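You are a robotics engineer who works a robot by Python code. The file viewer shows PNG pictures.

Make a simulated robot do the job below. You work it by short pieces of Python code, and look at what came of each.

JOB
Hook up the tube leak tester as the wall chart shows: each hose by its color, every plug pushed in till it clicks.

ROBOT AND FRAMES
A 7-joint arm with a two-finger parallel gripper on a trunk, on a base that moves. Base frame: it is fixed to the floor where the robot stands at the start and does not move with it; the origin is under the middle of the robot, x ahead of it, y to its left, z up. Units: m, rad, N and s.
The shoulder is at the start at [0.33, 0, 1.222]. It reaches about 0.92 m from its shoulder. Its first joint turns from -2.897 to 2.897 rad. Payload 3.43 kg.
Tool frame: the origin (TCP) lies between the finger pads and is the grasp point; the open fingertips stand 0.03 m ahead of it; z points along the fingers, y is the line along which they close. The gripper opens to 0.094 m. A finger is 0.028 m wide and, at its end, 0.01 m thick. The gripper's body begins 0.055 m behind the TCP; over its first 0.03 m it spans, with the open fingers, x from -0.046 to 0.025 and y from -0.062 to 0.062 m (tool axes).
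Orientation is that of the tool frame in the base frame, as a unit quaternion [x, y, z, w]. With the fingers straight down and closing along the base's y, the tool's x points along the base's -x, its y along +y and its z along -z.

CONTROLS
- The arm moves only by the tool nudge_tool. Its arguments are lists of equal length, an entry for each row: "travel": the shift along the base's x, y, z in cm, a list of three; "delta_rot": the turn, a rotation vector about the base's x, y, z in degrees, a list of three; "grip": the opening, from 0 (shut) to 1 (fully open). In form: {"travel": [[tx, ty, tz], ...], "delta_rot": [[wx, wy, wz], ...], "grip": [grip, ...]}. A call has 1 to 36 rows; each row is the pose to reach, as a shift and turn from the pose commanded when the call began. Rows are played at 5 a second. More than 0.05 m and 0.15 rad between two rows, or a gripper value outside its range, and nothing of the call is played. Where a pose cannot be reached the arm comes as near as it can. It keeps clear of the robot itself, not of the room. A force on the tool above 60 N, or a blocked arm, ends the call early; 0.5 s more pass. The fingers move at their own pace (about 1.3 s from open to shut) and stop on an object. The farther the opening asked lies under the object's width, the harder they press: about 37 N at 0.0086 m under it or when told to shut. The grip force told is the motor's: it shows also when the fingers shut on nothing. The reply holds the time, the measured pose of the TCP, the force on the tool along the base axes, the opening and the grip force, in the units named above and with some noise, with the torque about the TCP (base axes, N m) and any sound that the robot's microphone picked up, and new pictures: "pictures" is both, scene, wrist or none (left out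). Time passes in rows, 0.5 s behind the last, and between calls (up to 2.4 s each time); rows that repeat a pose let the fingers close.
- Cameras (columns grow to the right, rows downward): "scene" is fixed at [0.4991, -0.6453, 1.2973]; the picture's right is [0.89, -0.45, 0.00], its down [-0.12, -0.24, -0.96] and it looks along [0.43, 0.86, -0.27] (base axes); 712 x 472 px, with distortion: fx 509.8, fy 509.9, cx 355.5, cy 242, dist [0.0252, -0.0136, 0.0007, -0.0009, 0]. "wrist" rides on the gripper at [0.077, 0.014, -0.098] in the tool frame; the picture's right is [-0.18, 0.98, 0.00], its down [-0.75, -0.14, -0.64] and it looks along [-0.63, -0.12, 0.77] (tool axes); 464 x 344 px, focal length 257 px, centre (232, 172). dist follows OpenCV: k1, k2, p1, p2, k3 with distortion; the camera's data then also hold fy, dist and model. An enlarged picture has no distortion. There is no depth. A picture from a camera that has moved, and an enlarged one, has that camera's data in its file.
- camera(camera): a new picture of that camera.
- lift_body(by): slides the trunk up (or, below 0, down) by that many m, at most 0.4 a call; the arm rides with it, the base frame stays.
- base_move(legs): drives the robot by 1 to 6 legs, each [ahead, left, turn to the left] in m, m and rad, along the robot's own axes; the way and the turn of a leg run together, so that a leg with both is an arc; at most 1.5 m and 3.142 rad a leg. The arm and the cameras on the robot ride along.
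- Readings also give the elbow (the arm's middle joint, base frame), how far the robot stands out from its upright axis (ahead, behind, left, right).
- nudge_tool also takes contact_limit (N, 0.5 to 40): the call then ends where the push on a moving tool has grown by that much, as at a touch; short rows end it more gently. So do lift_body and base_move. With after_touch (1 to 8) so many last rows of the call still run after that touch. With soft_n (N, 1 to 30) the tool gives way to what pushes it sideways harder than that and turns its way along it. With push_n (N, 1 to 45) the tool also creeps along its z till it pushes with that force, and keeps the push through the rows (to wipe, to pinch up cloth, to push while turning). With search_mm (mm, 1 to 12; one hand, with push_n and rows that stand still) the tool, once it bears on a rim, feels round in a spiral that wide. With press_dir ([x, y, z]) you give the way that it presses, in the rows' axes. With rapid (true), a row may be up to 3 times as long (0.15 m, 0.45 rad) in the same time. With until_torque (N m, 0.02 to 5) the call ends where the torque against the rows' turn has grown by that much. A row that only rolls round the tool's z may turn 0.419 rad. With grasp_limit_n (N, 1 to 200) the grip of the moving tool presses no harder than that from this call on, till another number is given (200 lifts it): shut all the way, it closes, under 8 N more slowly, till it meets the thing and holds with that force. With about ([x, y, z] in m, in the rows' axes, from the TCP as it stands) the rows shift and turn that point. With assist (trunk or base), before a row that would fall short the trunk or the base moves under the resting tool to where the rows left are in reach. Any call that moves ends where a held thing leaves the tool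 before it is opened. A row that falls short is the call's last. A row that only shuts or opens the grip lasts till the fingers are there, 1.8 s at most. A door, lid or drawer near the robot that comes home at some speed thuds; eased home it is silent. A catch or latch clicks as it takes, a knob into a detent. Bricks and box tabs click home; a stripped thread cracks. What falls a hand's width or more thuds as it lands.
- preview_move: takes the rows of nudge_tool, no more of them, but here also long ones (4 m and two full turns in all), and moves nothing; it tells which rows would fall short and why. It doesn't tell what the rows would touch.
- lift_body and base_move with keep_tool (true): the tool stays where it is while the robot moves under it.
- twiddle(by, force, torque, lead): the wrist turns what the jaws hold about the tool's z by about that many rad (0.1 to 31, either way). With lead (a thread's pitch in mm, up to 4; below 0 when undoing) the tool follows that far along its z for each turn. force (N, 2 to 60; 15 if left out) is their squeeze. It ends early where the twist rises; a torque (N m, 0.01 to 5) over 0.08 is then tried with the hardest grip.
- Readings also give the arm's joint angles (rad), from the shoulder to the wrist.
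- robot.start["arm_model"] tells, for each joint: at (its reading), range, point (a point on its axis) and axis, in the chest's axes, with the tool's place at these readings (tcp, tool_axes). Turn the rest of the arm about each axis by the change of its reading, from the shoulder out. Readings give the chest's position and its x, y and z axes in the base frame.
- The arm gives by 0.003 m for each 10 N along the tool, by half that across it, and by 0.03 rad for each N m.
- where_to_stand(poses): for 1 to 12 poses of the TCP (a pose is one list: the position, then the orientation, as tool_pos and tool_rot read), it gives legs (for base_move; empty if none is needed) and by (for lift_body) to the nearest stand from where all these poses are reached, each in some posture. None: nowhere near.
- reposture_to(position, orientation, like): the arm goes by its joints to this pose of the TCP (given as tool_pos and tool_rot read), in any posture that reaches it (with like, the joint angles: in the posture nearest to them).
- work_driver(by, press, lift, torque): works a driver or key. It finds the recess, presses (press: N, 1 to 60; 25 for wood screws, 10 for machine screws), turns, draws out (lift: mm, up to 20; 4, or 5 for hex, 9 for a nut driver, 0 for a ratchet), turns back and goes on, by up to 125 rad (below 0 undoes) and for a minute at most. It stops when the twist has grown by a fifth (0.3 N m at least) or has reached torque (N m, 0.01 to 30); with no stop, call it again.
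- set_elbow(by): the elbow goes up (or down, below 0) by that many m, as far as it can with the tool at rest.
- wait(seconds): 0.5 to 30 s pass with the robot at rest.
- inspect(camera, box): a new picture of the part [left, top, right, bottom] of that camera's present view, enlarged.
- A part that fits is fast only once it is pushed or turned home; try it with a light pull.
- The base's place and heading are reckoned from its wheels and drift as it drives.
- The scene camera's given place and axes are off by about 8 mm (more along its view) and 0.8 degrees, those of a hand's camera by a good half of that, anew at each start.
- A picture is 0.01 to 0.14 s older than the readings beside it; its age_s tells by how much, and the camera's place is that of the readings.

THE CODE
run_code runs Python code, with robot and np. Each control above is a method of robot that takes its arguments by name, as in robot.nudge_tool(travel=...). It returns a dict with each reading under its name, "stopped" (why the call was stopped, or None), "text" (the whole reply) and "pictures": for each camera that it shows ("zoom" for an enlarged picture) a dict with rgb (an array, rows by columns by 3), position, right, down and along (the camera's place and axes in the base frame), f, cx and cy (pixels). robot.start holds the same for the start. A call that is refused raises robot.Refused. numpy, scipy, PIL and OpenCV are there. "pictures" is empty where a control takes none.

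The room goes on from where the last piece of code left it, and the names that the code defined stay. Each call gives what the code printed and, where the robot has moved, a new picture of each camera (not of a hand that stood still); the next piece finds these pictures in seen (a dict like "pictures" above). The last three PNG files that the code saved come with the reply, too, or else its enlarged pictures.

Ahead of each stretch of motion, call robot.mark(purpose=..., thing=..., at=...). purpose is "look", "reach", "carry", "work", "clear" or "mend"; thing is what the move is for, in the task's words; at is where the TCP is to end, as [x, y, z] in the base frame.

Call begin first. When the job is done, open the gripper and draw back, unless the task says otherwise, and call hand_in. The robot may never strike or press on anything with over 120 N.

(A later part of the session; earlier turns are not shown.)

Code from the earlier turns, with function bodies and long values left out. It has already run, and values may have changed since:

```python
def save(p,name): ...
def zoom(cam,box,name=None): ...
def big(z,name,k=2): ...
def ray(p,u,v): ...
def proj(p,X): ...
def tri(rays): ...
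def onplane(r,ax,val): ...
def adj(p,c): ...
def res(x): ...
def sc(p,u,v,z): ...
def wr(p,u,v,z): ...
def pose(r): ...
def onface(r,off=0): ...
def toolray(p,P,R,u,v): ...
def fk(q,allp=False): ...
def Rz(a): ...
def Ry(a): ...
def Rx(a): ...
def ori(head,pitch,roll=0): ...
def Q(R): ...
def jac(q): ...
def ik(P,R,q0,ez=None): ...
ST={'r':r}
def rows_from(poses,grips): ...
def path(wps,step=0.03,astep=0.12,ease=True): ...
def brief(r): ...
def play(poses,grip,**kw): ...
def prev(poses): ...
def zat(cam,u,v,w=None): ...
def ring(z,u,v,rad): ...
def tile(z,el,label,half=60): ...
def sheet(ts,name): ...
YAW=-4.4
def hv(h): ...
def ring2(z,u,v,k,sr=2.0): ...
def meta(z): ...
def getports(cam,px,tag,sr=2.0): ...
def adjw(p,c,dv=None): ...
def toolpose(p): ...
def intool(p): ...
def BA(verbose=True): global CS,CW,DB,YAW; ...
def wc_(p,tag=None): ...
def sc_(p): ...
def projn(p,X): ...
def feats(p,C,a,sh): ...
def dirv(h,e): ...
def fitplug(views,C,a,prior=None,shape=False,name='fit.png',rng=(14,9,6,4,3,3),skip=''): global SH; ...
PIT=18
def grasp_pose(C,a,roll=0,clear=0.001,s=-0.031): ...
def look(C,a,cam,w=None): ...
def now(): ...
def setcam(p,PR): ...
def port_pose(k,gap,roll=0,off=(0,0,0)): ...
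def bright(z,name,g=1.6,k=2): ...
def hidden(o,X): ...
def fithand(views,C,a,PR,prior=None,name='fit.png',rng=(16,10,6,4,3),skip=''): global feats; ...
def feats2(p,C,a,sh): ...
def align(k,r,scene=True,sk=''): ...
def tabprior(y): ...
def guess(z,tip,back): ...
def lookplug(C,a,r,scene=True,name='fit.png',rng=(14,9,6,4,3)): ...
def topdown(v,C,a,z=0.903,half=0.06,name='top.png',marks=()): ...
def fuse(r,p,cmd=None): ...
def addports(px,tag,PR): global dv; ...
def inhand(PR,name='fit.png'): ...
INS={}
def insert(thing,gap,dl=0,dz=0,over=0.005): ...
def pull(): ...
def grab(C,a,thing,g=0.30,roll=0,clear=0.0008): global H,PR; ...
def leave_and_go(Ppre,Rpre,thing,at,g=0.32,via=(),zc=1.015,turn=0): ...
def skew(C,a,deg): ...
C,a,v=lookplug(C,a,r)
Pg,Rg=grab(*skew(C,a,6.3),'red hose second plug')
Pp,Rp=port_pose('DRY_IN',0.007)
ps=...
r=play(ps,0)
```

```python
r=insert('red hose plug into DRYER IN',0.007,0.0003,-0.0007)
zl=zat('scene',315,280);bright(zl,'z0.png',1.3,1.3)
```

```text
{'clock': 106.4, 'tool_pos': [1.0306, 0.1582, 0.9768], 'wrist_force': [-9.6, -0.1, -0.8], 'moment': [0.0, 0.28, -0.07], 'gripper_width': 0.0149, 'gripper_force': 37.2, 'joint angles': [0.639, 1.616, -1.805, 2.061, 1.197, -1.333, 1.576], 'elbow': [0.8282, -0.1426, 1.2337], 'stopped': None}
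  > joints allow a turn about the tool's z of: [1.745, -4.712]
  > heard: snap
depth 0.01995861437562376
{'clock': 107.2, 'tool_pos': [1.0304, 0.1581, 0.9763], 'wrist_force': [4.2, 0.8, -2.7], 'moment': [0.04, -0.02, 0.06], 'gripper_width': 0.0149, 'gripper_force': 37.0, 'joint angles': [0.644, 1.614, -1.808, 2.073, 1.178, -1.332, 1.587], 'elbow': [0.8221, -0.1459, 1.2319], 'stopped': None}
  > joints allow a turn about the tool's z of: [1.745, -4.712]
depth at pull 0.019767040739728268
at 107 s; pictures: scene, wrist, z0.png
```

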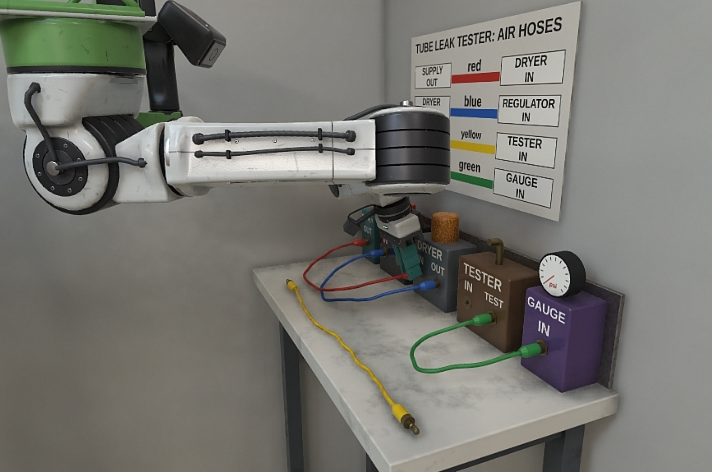

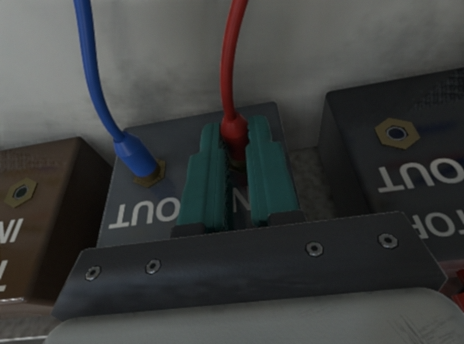

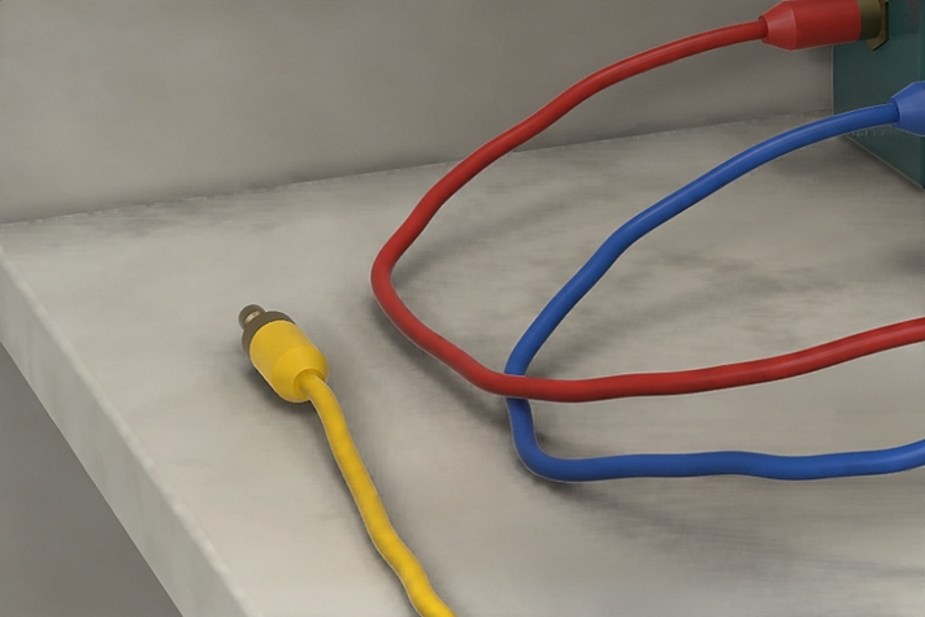

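```python
zc=sc_(zl);C,a=guess(zc,(252/1.3,315/1.3),(310/1.3,383/1.3));C,a=fitplug([zc],C,a,prior=tabprior,rng=(6,4,3))
Pg,Rg=grasp_pose(C,a);print(Pg)
r=leave_and_go(Pg+[0,0,0.03],Rg,'yellow hose plug',Pg,via=[([0.865,0.295,1.005],ori(68,PIT))],turn=4)
C,a,v=lookplug(C,a,r)
```

```text
len 0.057666492122347736
plug [0.8454 0.3398 0.908 ] head,elev [85.4959  0.0573] cost 5.9
[0.8432 0.3129 0.9341]
{'clock': 107.9, 'tool_pos': [1.0305, 0.158, 0.977], 'wrist_force': [0.4, 0.0, -1.1], 'moment': [-0.05, 0.01, 0.0], 'gripper_width': 0.0299, 'gripper_force': 0.1, 'joint angles': [0.644, 1.613, -1.806, 2.072, 1.176, -1.333, 1.587], 'elbow': [0.825, -0.1435, 1.2316], 'stopped': None}
  > joints allow a turn about the tool's z of: [1.745, -4.712]
{'clock': 111.2, 'tool_pos': [0.8425, 0.3118, 0.9647], 'wrist_force': [1.4, -0.1, -0.1], 'moment': [0.02, 0.0, -0.02], 'gripper_width': 0.0299, 'gripper_force': 0.1, 'joint angles': [0.471, 1.628, -1.85, 2.384, 1.258, -1.056, 0.483], 'elbow': [0.8524, -0.086, 1.2378], 'stopped': None}
  > joints allow a turn about the tool's z of: [2.618, -3.665]
  fuse [0.1 0.2 0.3] [ 0.3 -0.5  0.1] [-0.5  0.4 -0.5] actual-cmd [-0.9 -1.3  0.4] [-0.04 -0.02  0.11]
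plug [0.8451 0.3386 0.9081] head,elev [85.3886  0.0854] cost 4.4
at 111 s; pictures: scene, wrist, fit.png
```

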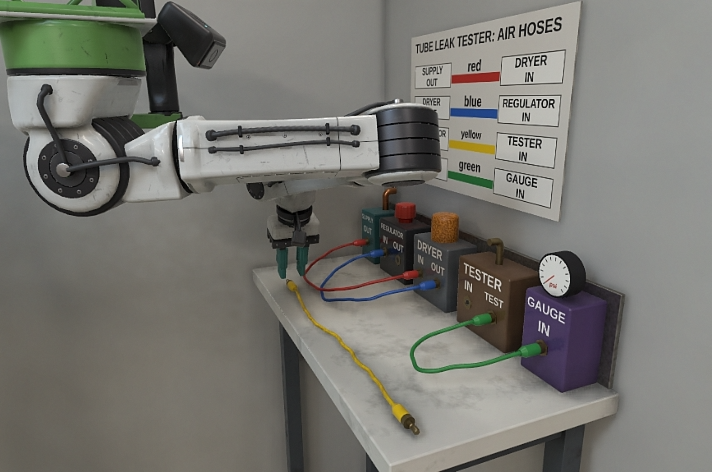

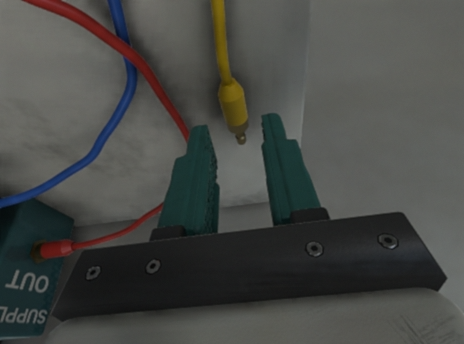

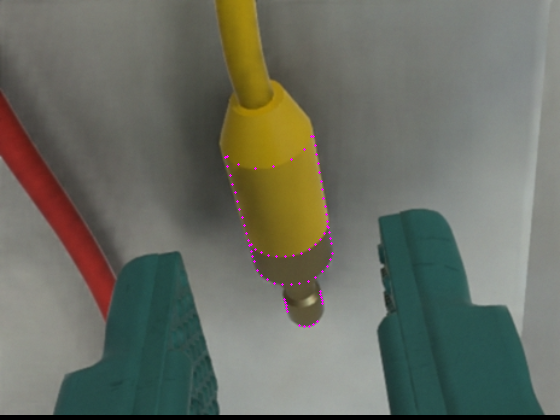

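```python
Pg,Rg=grab(C,a,'yellow hose plug',g=0.28)
Pp,Rp=port_pose('REG_OUT',0.007);print(Pp)
robot.mark(purpose='carry',thing='yellow hose plug',at=list(Pp))
ps=path([(Pg+[0.003,0,0.035],Rz(-4)@Rg),([0.90,0.295,0.995],ori(52,PIT)),([0.975,0.263,0.988],ori(7,PIT)),(Pp,Rp)],step=0.022)
r=play(ps,0)
```

```text
{'clock': 113.0, 'tool_pos': [0.8426, 0.311, 0.9357], 'wrist_force': [0.1, 0.3, -2.2], 'moment': [-0.02, -0.04, 0.0], 'gripper_width': 0.0271, 'gripper_force': 0.0, 'joint angles': [0.468, 1.569, -1.918, 2.363, 1.168, -1.051, 0.489], 'elbow': [0.8557, -0.0857, 1.2055], 'stopped': None}
  > joints allow a turn about the tool's z of: [2.967, -3.316]
{'clock': 113.7, 'tool_pos': [0.8409, 0.3115, 0.9343], 'wrist_force': [-0.2, -0.5, -0.3], 'moment': [0.0, -0.03, 0.01], 'gripper_width': 0.0146, 'gripper_force': 37.0, 'joint angles': [0.468, 1.567, -1.918, 2.361, 1.168, -1.049, 0.487], 'elbow': [0.8557, -0.0857, 1.2055], 'stopped': None}
  > mean force: [0.23, 0.05, 0.22]
  > joints allow a turn about the tool's z of: [2.967, -3.316]
  fuse [-0.9  0.3  0.3] [ 1.  -0.4 -0.2] [-0.1  0.  -0.1] actual-cmd [-1.1 -0.6  0.2] [-0.04  0.    0.16]
plug [0.8438 0.3386 0.9085] head,elev [85.685  -0.0737] cost 2.8
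in tool {'C': array([-0.0183,  0.0001,  0.0328]), 'a': array([-0.9509,  0.0025,  0.3096])}
[1.0103 0.2566 0.9755]
{'clock': 117.4, 'tool_pos': [1.0125, 0.2554, 0.975], 'wrist_force': [-0.9, -0.2, -0.1], 'moment': [0.02, -0.04, 0.0], 'gripper_width': 0.0146, 'gripper_force': 37.1, 'joint angles': [0.417, 1.583, -1.78, 2.016, 1.176, -1.422, 1.738], 'elbow': [0.8603, -0.0691, 1.2193], 'stopped': None}
  > joints allow a turn about the tool's z of: [1.571, -4.887]
at 117 s; pictures: scene, wrist, hand.png
```

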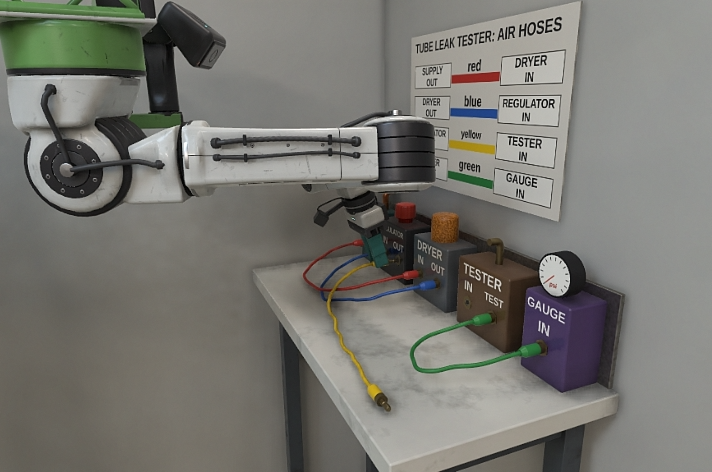

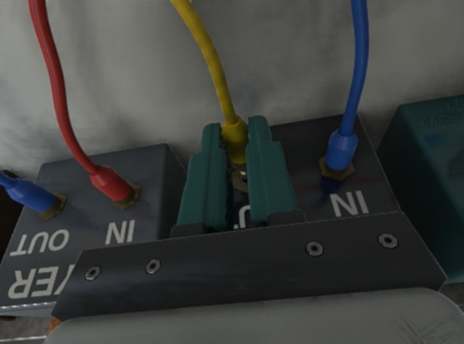

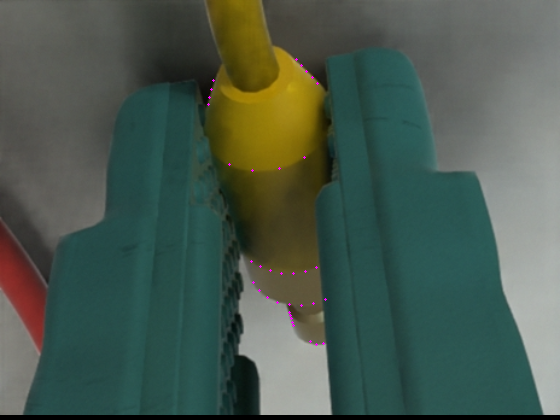

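```python
A=align('REG_OUT',r)
```

```text
fuse [ 0.5 -1.  -0.3] [ 0.2  0.8 -0.1] [-0.8  0.2  0.5] actual-cmd [ 1.8 -0.2 -0.2] [-0.06  0.06  0.11]
plug [1.0403 0.2543 0.9494] head,elev [-4.2671  0.0367] cost 4.7
wrist only, in tool [-0.019   0.0002  0.0334] [-0.9514  0.0044  0.3081] tip [1.0603 0.2528 0.9495]
plug [1.0405 0.2543 0.9495] head,elev [-4.2096  0.1754] cost 10.3
both, in tool [-0.0192  0.0002  0.0334] [-0.9521  0.0054  0.3057] tip [1.0604 0.2528 0.9495]
port px pred 268.3 287.7 found 265.7 283.5 0.191347619209141 0.9550397198610854
port by wrist - map (mm) [-0.  -0.4 -1. ]
tip->port  wrist [ 4.4 -0.5 -0.5]  both/map [ 4.3 -0.1  0.5]  nominal [ 5.2 -0.   0.3]
at 117 s; pictures: fit.png, port.png
```

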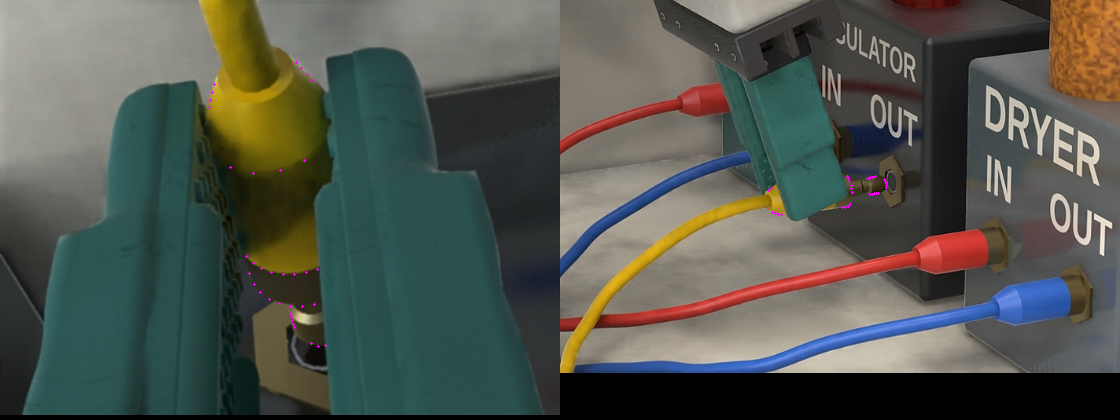

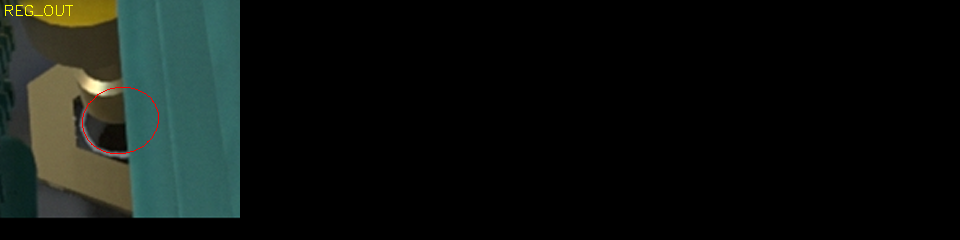

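```python
r=insert('yellow hose plug into REGULATOR OUT',0.0062,-0.0002,0)
zl=zat('scene',380,396);bright(zl,'z0.png',1.2,1)
```

```text
{'clock': 120.3, 'tool_pos': [1.0365, 0.2543, 0.9768], 'wrist_force': [-10.3, 0.4, -0.9], 'moment': [-0.01, 0.28, -0.05], 'gripper_width': 0.0146, 'gripper_force': 36.9, 'joint angles': [0.403, 1.576, -1.765, 1.925, 1.203, -1.407, 1.656], 'elbow': [0.8625, -0.0612, 1.2136], 'stopped': None}
  > joints allow a turn about the tool's z of: [1.745, -4.712]
  > heard: snap
depth 0.018345988416660828
{'clock': 121.5, 'tool_pos': [1.0361, 0.2541, 0.9765], 'wrist_force': [7.5, 3.3, -3.1], 'moment': [0.09, -0.06, 0.18], 'gripper_width': 0.0146, 'gripper_force': 36.7, 'joint angles': [0.408, 1.583, -1.777, 1.941, 1.185, -1.393, 1.676], 'elbow': [0.8598, -0.0656, 1.2191], 'stopped': None}
  > joints allow a turn about the tool's z of: [1.745, -4.712]
depth at pull 0.017962841144869846
at 121 s; pictures: scene, wrist, z0.png
```

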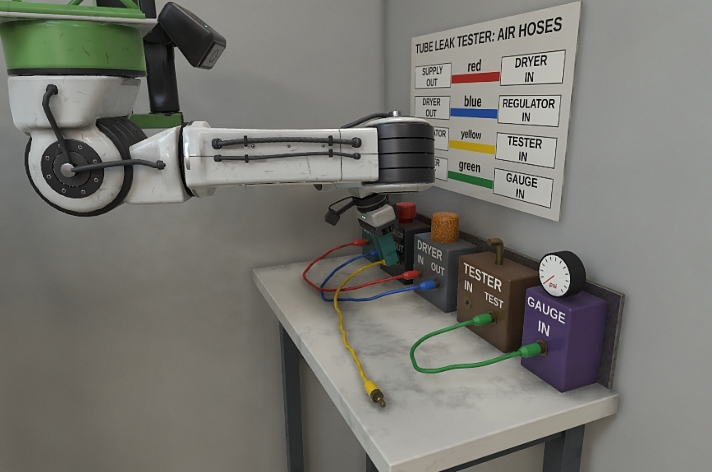

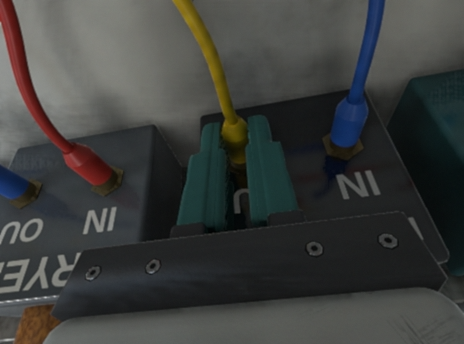

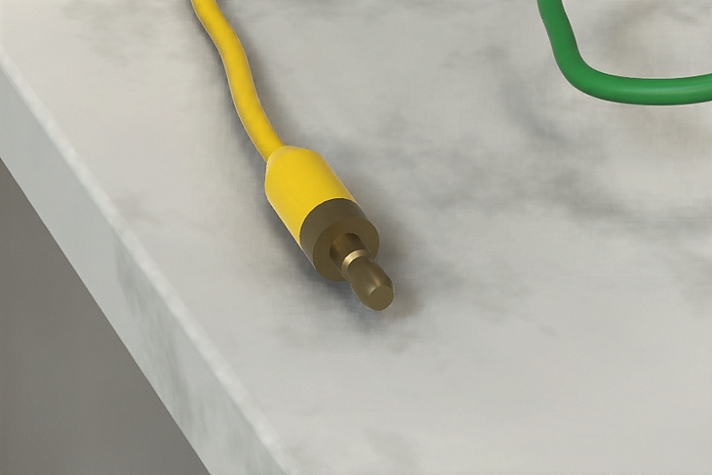

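```python
zc=sc_(zl);C,a=guess(zc,(380,298),(284,160));C,a=fitplug([zc],C,a,prior=tabprior,rng=(8,6,4,3))
ch=np.array(r['chest position'])
up=INS['P']-hv(YAW)*0.02;up[2]=1.02
via=[([0.93,0.08,1.025],ori(-45,PIT)),([0.825,-0.085,0.995],ori(-86,PIT))]
Pp,Rp=port_pose('TES_IN',0.007)
for sk in(0,6):
    Pg,Rg=grasp_pose(*skew(C,a,sk));print(Pg,ik(Pg-ch,Rg,np.array([1.4,1.55,-1.8,2.45,1.2,-1.7,2.8]),-.02),ik(Pg+[0,0,.03]-ch,Rg,np.array([1.4,1.55,-1.8,2.45,1.2,-1.7,2.8]),-.02))
    carry=[(Pg+[0.006,0.002,0.03],Rz(4)@Rg),([0.865,-0.06,0.998],ori(-62,PIT)),([0.95,-0.008,0.99],ori(-14,PIT)),(Pp,Rp)]
    prev(path([(up,INS['R'])]+via+[(Pg+[0,0,.03],Rg),(Pg,Rg)]+carry,step=0.035,astep=0.15))
```

```text
len 0.059137251368897484
plug [ 0.7978 -0.1261  0.9082] head,elev [-97.0221  -0.4959] cost 9.2
[ 0.8011 -0.0994  0.9341] (array([ 1.4519,  1.2403, -1.8368,  2.5656,  1.0709, -2.0071,  2.7959]), np.float64(0.3764926944066522)) (array([ 1.42  ,  1.3077, -1.7354,  2.5656,  1.2116, -2.0071,  2.8227]), np.float64(1.2226992785643873))
28 would fall short: row 12, 13, 14, 15, 16, 17, 18, 19, 20 (row 12: joint 4, 6 at its end (1 is at the shoulder); short by 0.013 m and 0.035 rad; another posture of the arm reaches the last pose; with assist the robot looks for a place from which the rows are in reach)
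[ 0.8002 -0.0993  0.9341] (array([ 1.463 ,  1.2211, -1.8453,  2.5656,  1.0245, -2.0071,  2.6724]), np.float64(0.8786654120687848)) (array([ 1.4281,  1.2912, -1.7412,  2.5656,  1.1705, -2.0071,  2.7025]), np.float64(1.76922113058442))
27 would fall short: row 12, 13, 14, 15, 16, 17, 18, 19 (row 12: joint 4, 6 at its end (1 is at the shoulder); short by 0.013 m and 0.035 rad; another posture of the arm reaches the last pose; with assist the robot looks for a place from which the rows are in reach)
at 121 s; pictures: scene, wrist, fit.png
```

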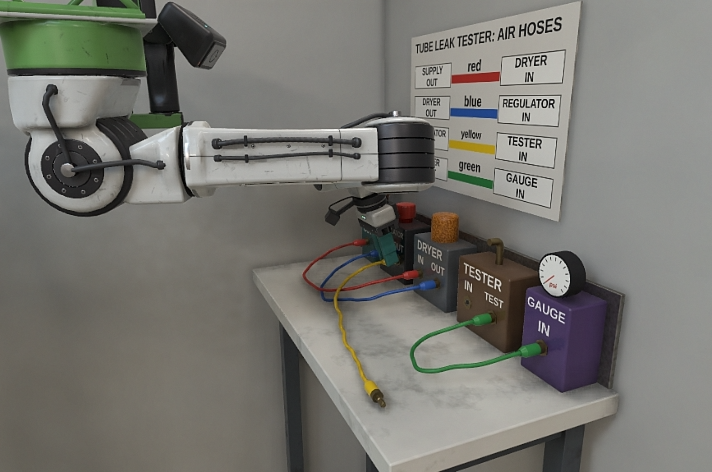

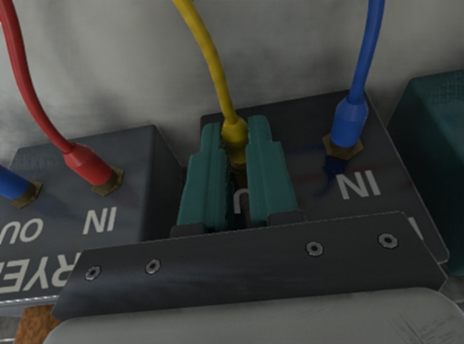

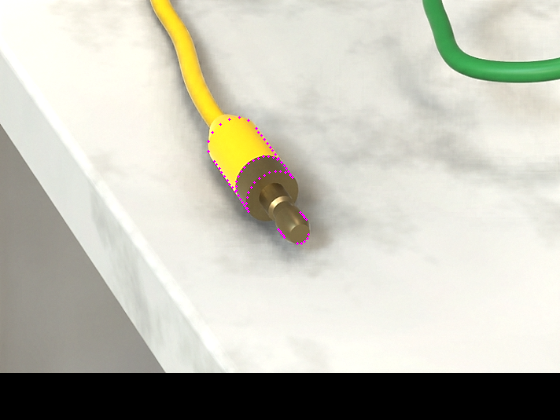

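```python
Pg,Rg=grasp_pose(*skew(C,a,3))
carry=[(Pg+[0.006,0.002,0.03],Rz(4)@Rg),([0.865,-0.06,0.998],ori(-62,PIT)),([0.95,-0.008,0.99],ori(-14,PIT)),(Pp,Rp)]
for d in([0,0,.12],[0,0,.16],[-.07,0,0]):
    print(d);q=np.array(r['joint angles'])
    for P,R in via+[(Pg+[0,0,.03],Rg),(Pg,Rg)]+carry:
        q,e=ik(np.array(P)-ch-d,R,q,-.02-d[2]*.6);print('  ',q.round(2),round(e,3))
```

```text
[0, 0, 0.12]
   [ 0.85  1.35 -1.9   2.32  0.95 -1.69  2.3 ] 0.0
   [ 1.34  1.37 -2.09  2.47  0.91 -1.71  2.72] 0.0
   [ 1.38  1.38 -2.21  2.45  0.85 -1.65  2.85] 0.0
   [ 1.34  1.39 -2.3   2.39  0.8  -1.56  2.89] 0.0
   [ 1.37  1.38 -2.21  2.45  0.84 -1.64  2.79] 0.0
   [ 1.27  1.37 -2.08  2.44  0.83 -1.64  2.35] 0.0
   [ 1.14  1.36 -2.03  2.26  0.79 -1.34  1.53] 0.0
   [ 1.07  1.36 -2.01  2.12  0.83 -1.23  1.33] 0.0
[0, 0, 0.16]
   [ 0.85  1.29 -1.99  2.26  0.85 -1.65  2.29] 0.0
   [ 1.34  1.31 -2.18  2.4   0.8  -1.67  2.71] 0.0
   [ 1.38  1.32 -2.29  2.37  0.76 -1.6   2.84] 0.0
   [ 1.33  1.32 -2.37  2.3   0.72 -1.51  2.88] 0.0
   [ 1.37  1.32 -2.29  2.37  0.74 -1.59  2.78] 0.0
   [ 1.27  1.31 -2.17  2.36  0.73 -1.59  2.34] 0.0
   [ 1.13  1.3  -2.1   2.19  0.71 -1.3   1.53] 0.0
   [ 1.06  1.3  -2.08  2.05  0.76 -1.18  1.32] 0.0
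[-0.07, 0, 0]
   [ 0.77  1.52 -1.59  2.16  1.26 -1.76  2.15] 0.0
   [ 1.22  1.53 -1.69  2.39  1.31 -1.8   2.66] 0.0
   [ 1.27  1.54 -1.8   2.41  1.27 -1.74  2.79] 0.0
   [ 1.25  1.55 -1.9   2.39  1.21 -1.66  2.81] 0.0
   [ 1.26  1.54 -1.8   2.41  1.25 -1.73  2.73] 0.0
   [ 1.15  1.53 -1.69  2.34  1.22 -1.72  2.27] 0.0
   [ 1.03  1.53 -1.71  2.15  1.15 -1.42  1.42] 0.0
   [ 0.96  1.53 -1.74  2.01  1.17 -1.31  1.19] 0.0
at 121 s; pictures: none, as the robot has not moved
```

```python
n=hv(YAW);P0_,R0_=INS['P'],INS['R']
robot.mark(purpose='clear',thing='yellow hose plug',at=list(P0_-n*0.014+[0,0,0.112]))
play([(P0_,R0_),(P0_-n*0.007+[0,0,0.005],R0_),(P0_-n*0.014+[0,0,0.012],R0_)],0.32)
r=robot.lift_body(by=0.10);brief(r);ST['P'],ST['R']=pose(r);ST['r']=r
assert not r['stopped']
ps=path([([0.92,0.08,1.05],ori(-47,PIT)),([0.82,-0.083,0.995],ori(-86,PIT)),(Pg+[0,0,.03],Rg)],step=0.03,astep=0.135)
t=robot.preview_move(**rows_from(ps+[(Pg,Rg)],[.32]*(len(ps)+1)))['text'];print(t)
assert 'every row' in t
robot.mark(purpose='reach',thing='yellow hose second plug',at=list(Pg))
r=play(ps,0.32)
C,a,v=lookplug(C,a,r)
```

```text
{'clock': 122.5, 'tool_pos': [1.0227, 0.2553, 0.9881], 'wrist_force': [-0.6, -1.1, -0.9], 'moment': [-0.01, -0.02, 0.03], 'gripper_width': 0.0304, 'gripper_force': 0.1, 'joint angles': [0.414, 1.599, -1.756, 1.984, 1.204, -1.424, 1.709], 'elbow': [0.8597, -0.0668, 1.2253], 'stopped': None}
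  > joints allow a turn about the tool's z of: [1.571, -4.712]
{'clock': 124.3, 'tool_pos': [1.0233, 0.2563, 1.0885], 'wrist_force': [-0.1, -0.3, -0.4], 'moment': [-0.02, 0.05, -0.03], 'gripper_width': 0.0304, 'gripper_force': 0.0, 'joint angles': [0.41, 1.593, -1.761, 1.981, 1.197, -1.422, 1.709], 'elbow': [0.8625, -0.067, 1.3273], 'stopped': None}
every row is in reach
{'clock': 128.2, 'tool_pos': [0.8005, -0.0986, 0.9627], 'wrist_force': [-0.1, -0.3, 0.5], 'moment': [0.01, -0.04, 0.04], 'gripper_width': 0.0304, 'gripper_force': 0.0, 'joint angles': [1.374, 1.424, -2.175, 2.489, 0.904, -1.648, 2.873], 'elbow': [0.6074, -0.3001, 1.2467], 'stopped': None}
  > joints allow a turn about the tool's z of: [0.349, -6.109]
  fuse [-0.6  0.1  0. ] [ 1.1  0.6 -0.4] [-0.7 -0.9  0.4] actual-cmd [ 0.4  0.6 -1.4] [-0.08 -0.    0.19]
plug [ 0.7985 -0.1262  0.9079] head,elev [-97.3843   0.208 ] cost 3.1
at 128 s; pictures: scene, wrist, fit.png
```

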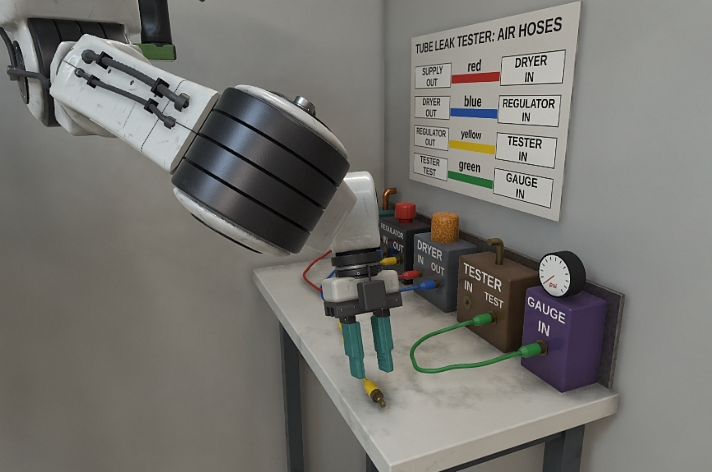

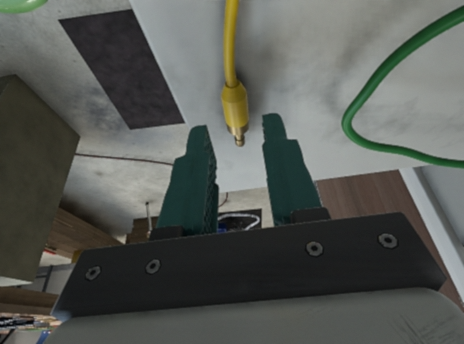

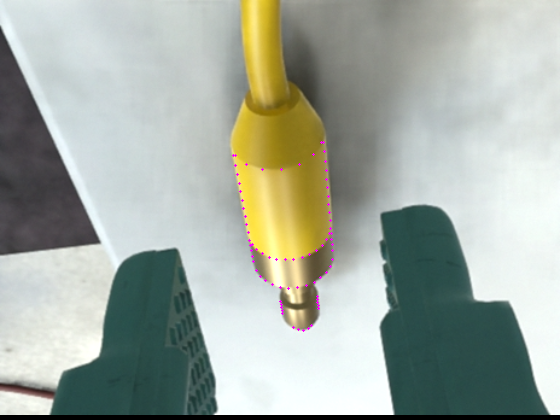

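```python
Pg,Rg=grab(*skew(C,a,3.3),'yellow hose second plug')
Pp,Rp=port_pose('TES_IN',0.007);print(Pp)
robot.mark(purpose='carry',thing='yellow hose second plug',at=list(Pp))
ps=path([(Pg+[0.006,0.002,0.03],Rz(4)@Rg),([0.865,-0.055,0.995],ori(-60,PIT)),([0.95,-0.007,0.985],ori(-14,PIT)),(Pp,Rp)],step=0.022)
r=play(ps,0)
```

```text
{'clock': 129.8, 'tool_pos': [0.8014, -0.0981, 0.9343], 'wrist_force': [-0.5, -0.2, 0.6], 'moment': [-0.01, -0.01, 0.02], 'gripper_width': 0.0273, 'gripper_force': 0.0, 'joint angles': [1.396, 1.33, -2.215, 2.431, 0.817, -1.67, 2.826], 'elbow': [0.6008, -0.2961, 1.2099], 'stopped': None}
  > joints allow a turn about the tool's z of: [0.524, -6.109]
{'clock': 130.8, 'tool_pos': [0.8017, -0.0981, 0.9339], 'wrist_force': [0.6, -0.8, -0.7], 'moment': [0.04, 0.01, -0.01], 'gripper_width': 0.0149, 'gripper_force': 36.8, 'joint angles': [1.396, 1.328, -2.215, 2.429, 0.819, -1.67, 2.829], 'elbow': [0.5996, -0.2941, 1.2103], 'stopped': None}
  > mean force: [0.16, -0.06, -0.02]
  > joints allow a turn about the tool's z of: [0.524, -6.109]
  fuse [-0.4  0.8  0.3] [ 1.4 -0.4 -0.4] [-1.3 -0.5  0.1] actual-cmd [ 0.6  0.5 -0.3] [-0.06  0.05 -0.06]
plug [ 0.8003 -0.1248  0.9082] head,elev [-93.6828   0.6361] cost 3.5
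in tool {'C': array([-0.0168,  0.0001,  0.0321]), 'a': array([-0.9541,  0.0081,  0.2995])}
[ 0.9919 -0.0018  0.9756]
{'clock': 134.4, 'tool_pos': [0.9907, -0.0007, 0.9764], 'wrist_force': [0.2, 0.0, -0.1], 'moment': [-0.03, -0.02, 0.0], 'gripper_width': 0.0148, 'gripper_force': 36.5, 'joint angles': [1.004, 1.564, -2.094, 2.15, 0.923, -1.084, 1.454], 'elbow': [0.7333, -0.2475, 1.2989], 'stopped': None}
  > joints allow a turn about the tool's z of: [2.618, -4.887]
at 134 s; pictures: scene, wrist, hand.png
```

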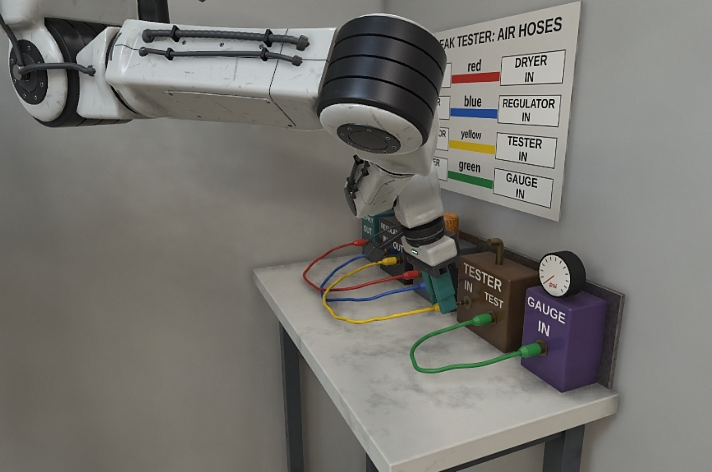

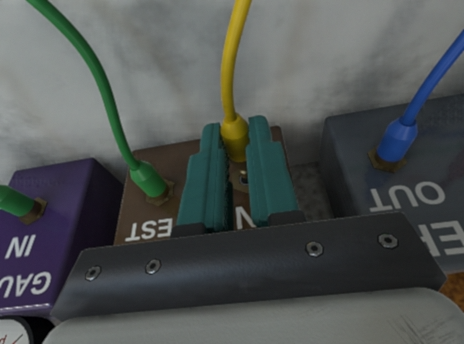

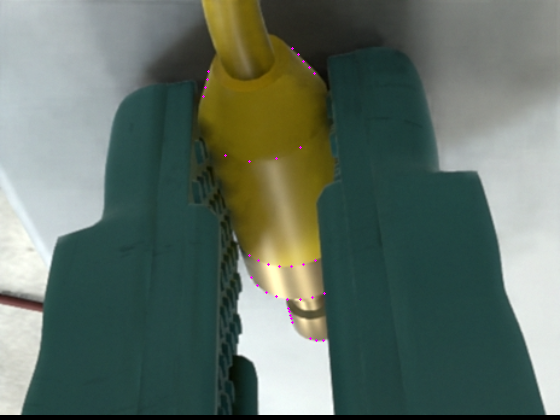

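```python
A=align('TES_IN',r)
```

```text
fuse [-0.7 -0.  -0.7] [0.9 1.  0.3] [-0.2 -1.2  0.5] actual-cmd [-0.5  1.2  1.5] [ 0.04 -0.09 -0.14]
plug [ 1.0172 -0.0027  0.9514] head,elev [-4.8469 -0.3339] cost 3.8
wrist only, in tool [-0.017   0.0002  0.0323] [-0.9519  0.0043  0.3064] tip [ 1.0372 -0.0044  0.9513]
plug [ 1.0179 -0.003   0.9508] head,elev [-5.0343 -0.4019] cost 9.9
both, in tool [-0.0174  0.      0.033 ] [-0.9515  0.001   0.3076] tip [ 1.0378 -0.0047  0.9507]
port px pred 263.8 284.1 found 262.7 287.5 0.24948336572656538 0.9222786966525511
port by wrist - map (mm) [-0.  -0.3  0.7]
tip->port  wrist [ 7.4 -1.3 -0.6]  both/map [ 6.7 -0.8 -0.7]  nominal [ 7.6 -1.  -1.5]
at 134 s; pictures: fit.png, port.png
```

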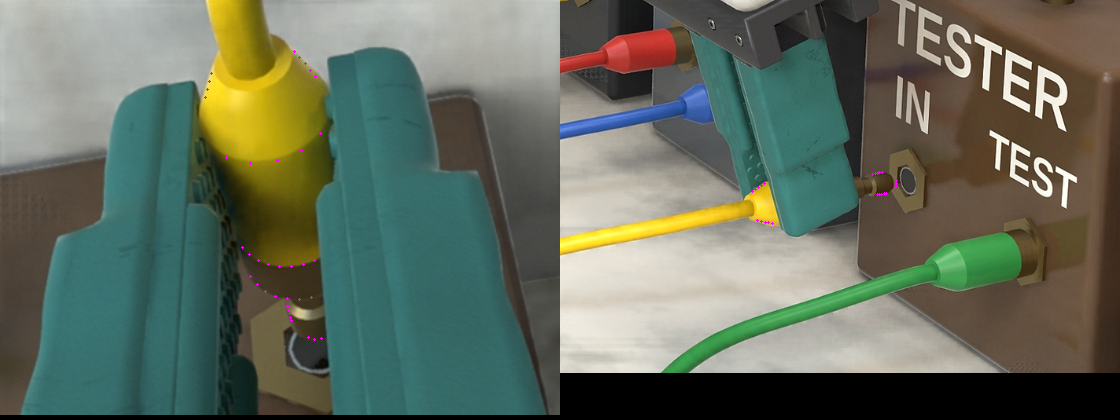

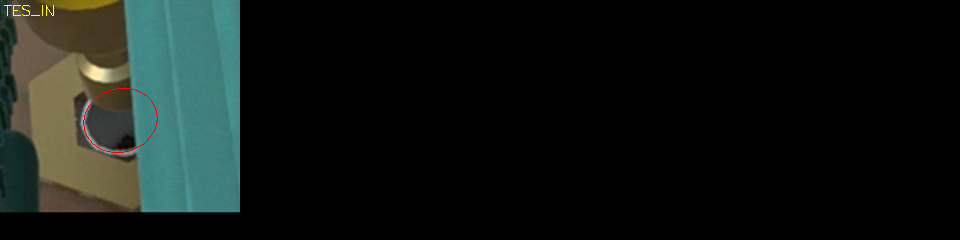

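```python
r=insert('yellow hose plug into TESTER IN',0.007,-0.0009,-0.0006)
```

```text
{'clock': 137.3, 'tool_pos': [1.0199, -0.0038, 0.976], 'wrist_force': [-13.1, 1.2, 1.4], 'moment': [0.06, 0.15, 0.08], 'gripper_width': 0.0148, 'gripper_force': 36.5, 'joint angles': [0.958, 1.571, -2.075, 2.053, 0.998, -1.049, 1.389], 'elbow': [0.7481, -0.2354, 1.3057], 'stopped': None}
  > joints allow a turn about the tool's z of: [2.618, -4.712]
  > heard: snap
depth 0.02163743224382008
{'clock': 138.1, 'tool_pos': [1.0195, -0.0038, 0.9755], 'wrist_force': [5.8, 1.0, -1.5], 'moment': [0.05, -0.09, 0.09], 'gripper_width': 0.0148, 'gripper_force': 36.8, 'joint angles': [0.965, 1.564, -2.079, 2.063, 0.969, -1.051, 1.4], 'elbow': [0.7434, -0.2397, 1.2994], 'stopped': None}
  > joints allow a turn about the tool's z of: [2.618, -4.712]
depth at pull 0.021238655514085807
at 138 s; pictures: scene, wrist
```

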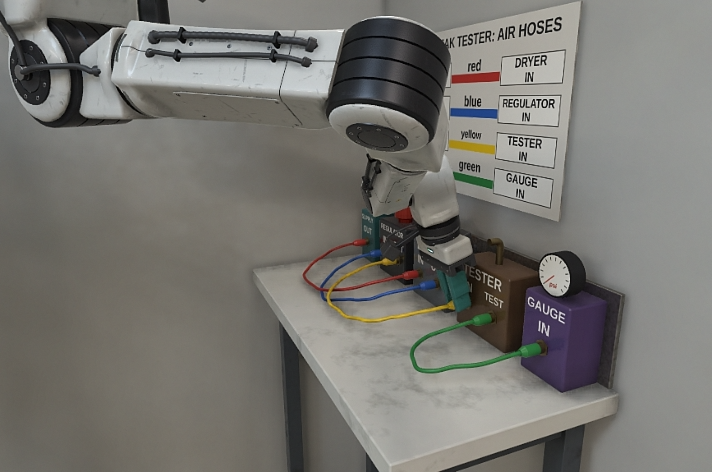

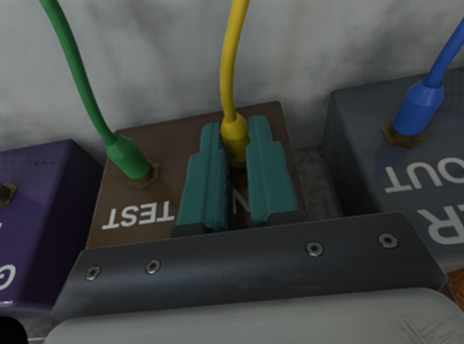

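```python
n=hv(YAW);P0_,R0_=INS['P'],INS['R'];Pf=np.array([0.93,0.005,1.13])
robot.mark(purpose='clear',thing='yellow hose plug',at=list(Pf))
play([(P0_,R0_)],0.32)
ps=path([(P0_-n*0.02+[0,0,0.045],R0_),(Pf,R0_)],step=0.03)
r=play(ps,list(np.r_[0.32,0.32,np.linspace(0.4,1,len(ps)-2)]))
bright(zoom('scene',[335,200,465,310]),'z0.png',1.4,1.3)
bright(zoom('scene',[430,255,580,375]),'z1.png',1.4,1.3)
zoom('scene',[280,170,640,420],'z2.png');
```

```text
{'clock': 138.8, 'tool_pos': [1.019, -0.0041, 0.9752], 'wrist_force': [0.2, 0.1, 0.4], 'moment': [0.02, 0.02, -0.01], 'gripper_width': 0.03, 'gripper_force': 0.0, 'joint angles': [0.963, 1.564, -2.08, 2.061, 0.969, -1.056, 1.4], 'elbow': [0.7459, -0.2374, 1.3008], 'stopped': None}
  > joints allow a turn about the tool's z of: [2.618, -4.712]
{'clock': 140.6, 'tool_pos': [0.9289, 0.0078, 1.1289], 'wrist_force': [-0.7, 0.1, -0.3], 'moment': [-0.01, 0.0, 0.0], 'gripper_width': 0.0939, 'gripper_force': 0.0, 'joint angles': [1.15, 1.869, -1.791, 2.477, 1.264, -1.161, 1.499], 'elbow': [0.687, -0.261, 1.4227], 'stopped': None}
  > joints allow a turn about the tool's z of: [1.571, -1.92]
at 141 s; pictures: scene, wrist, z0.png, z1.png, z2.png
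```

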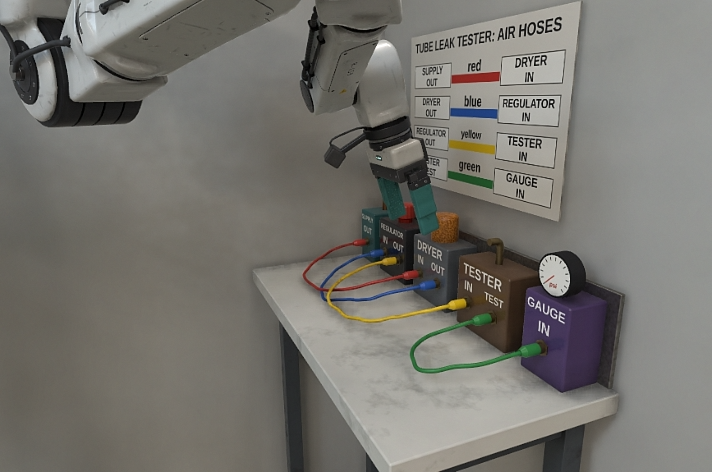

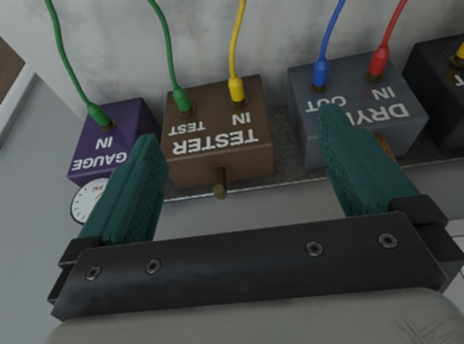

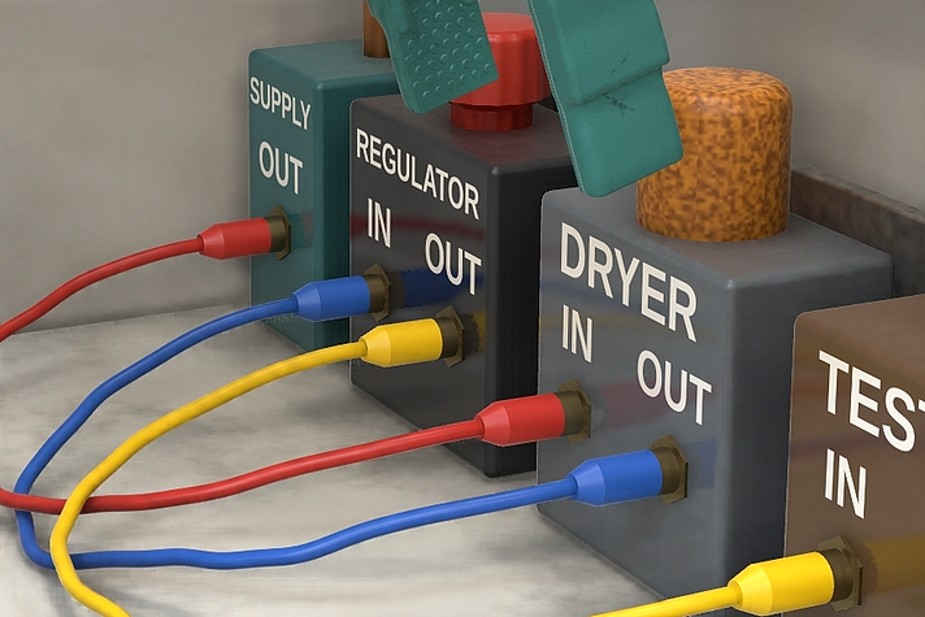

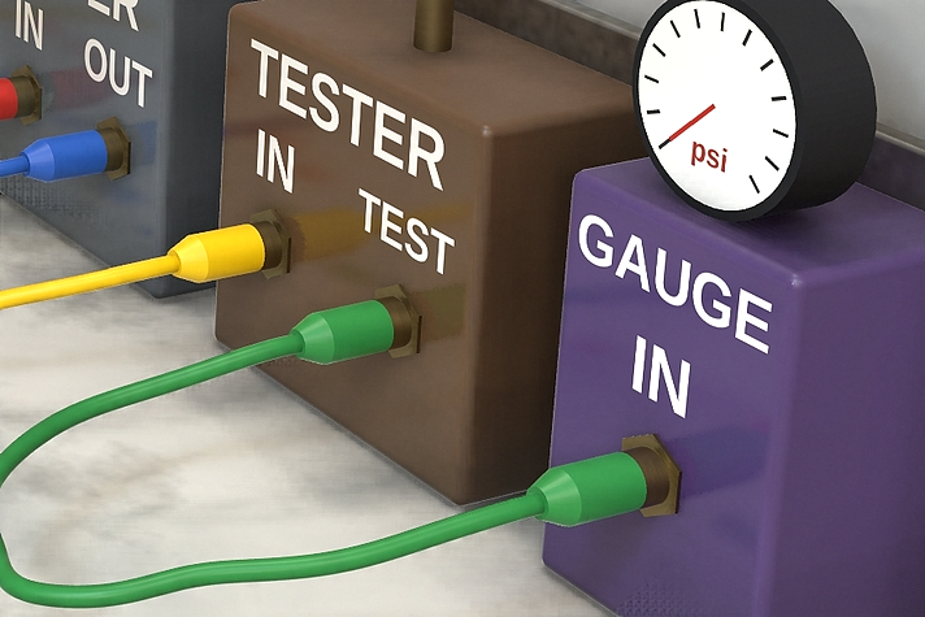

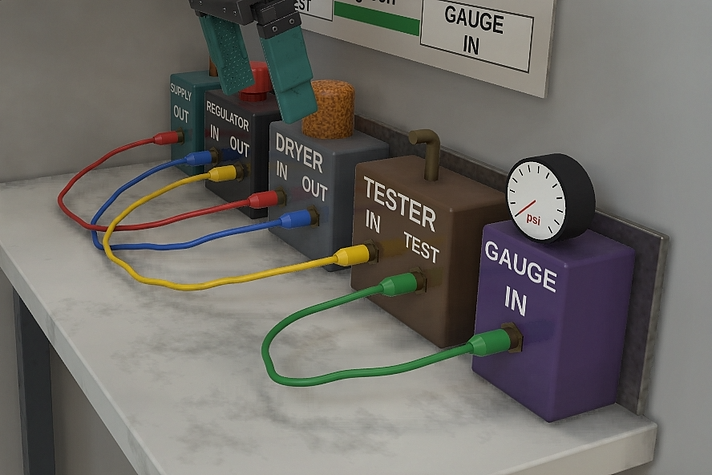

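Request:
hand_in()

```text
Handed in.
```

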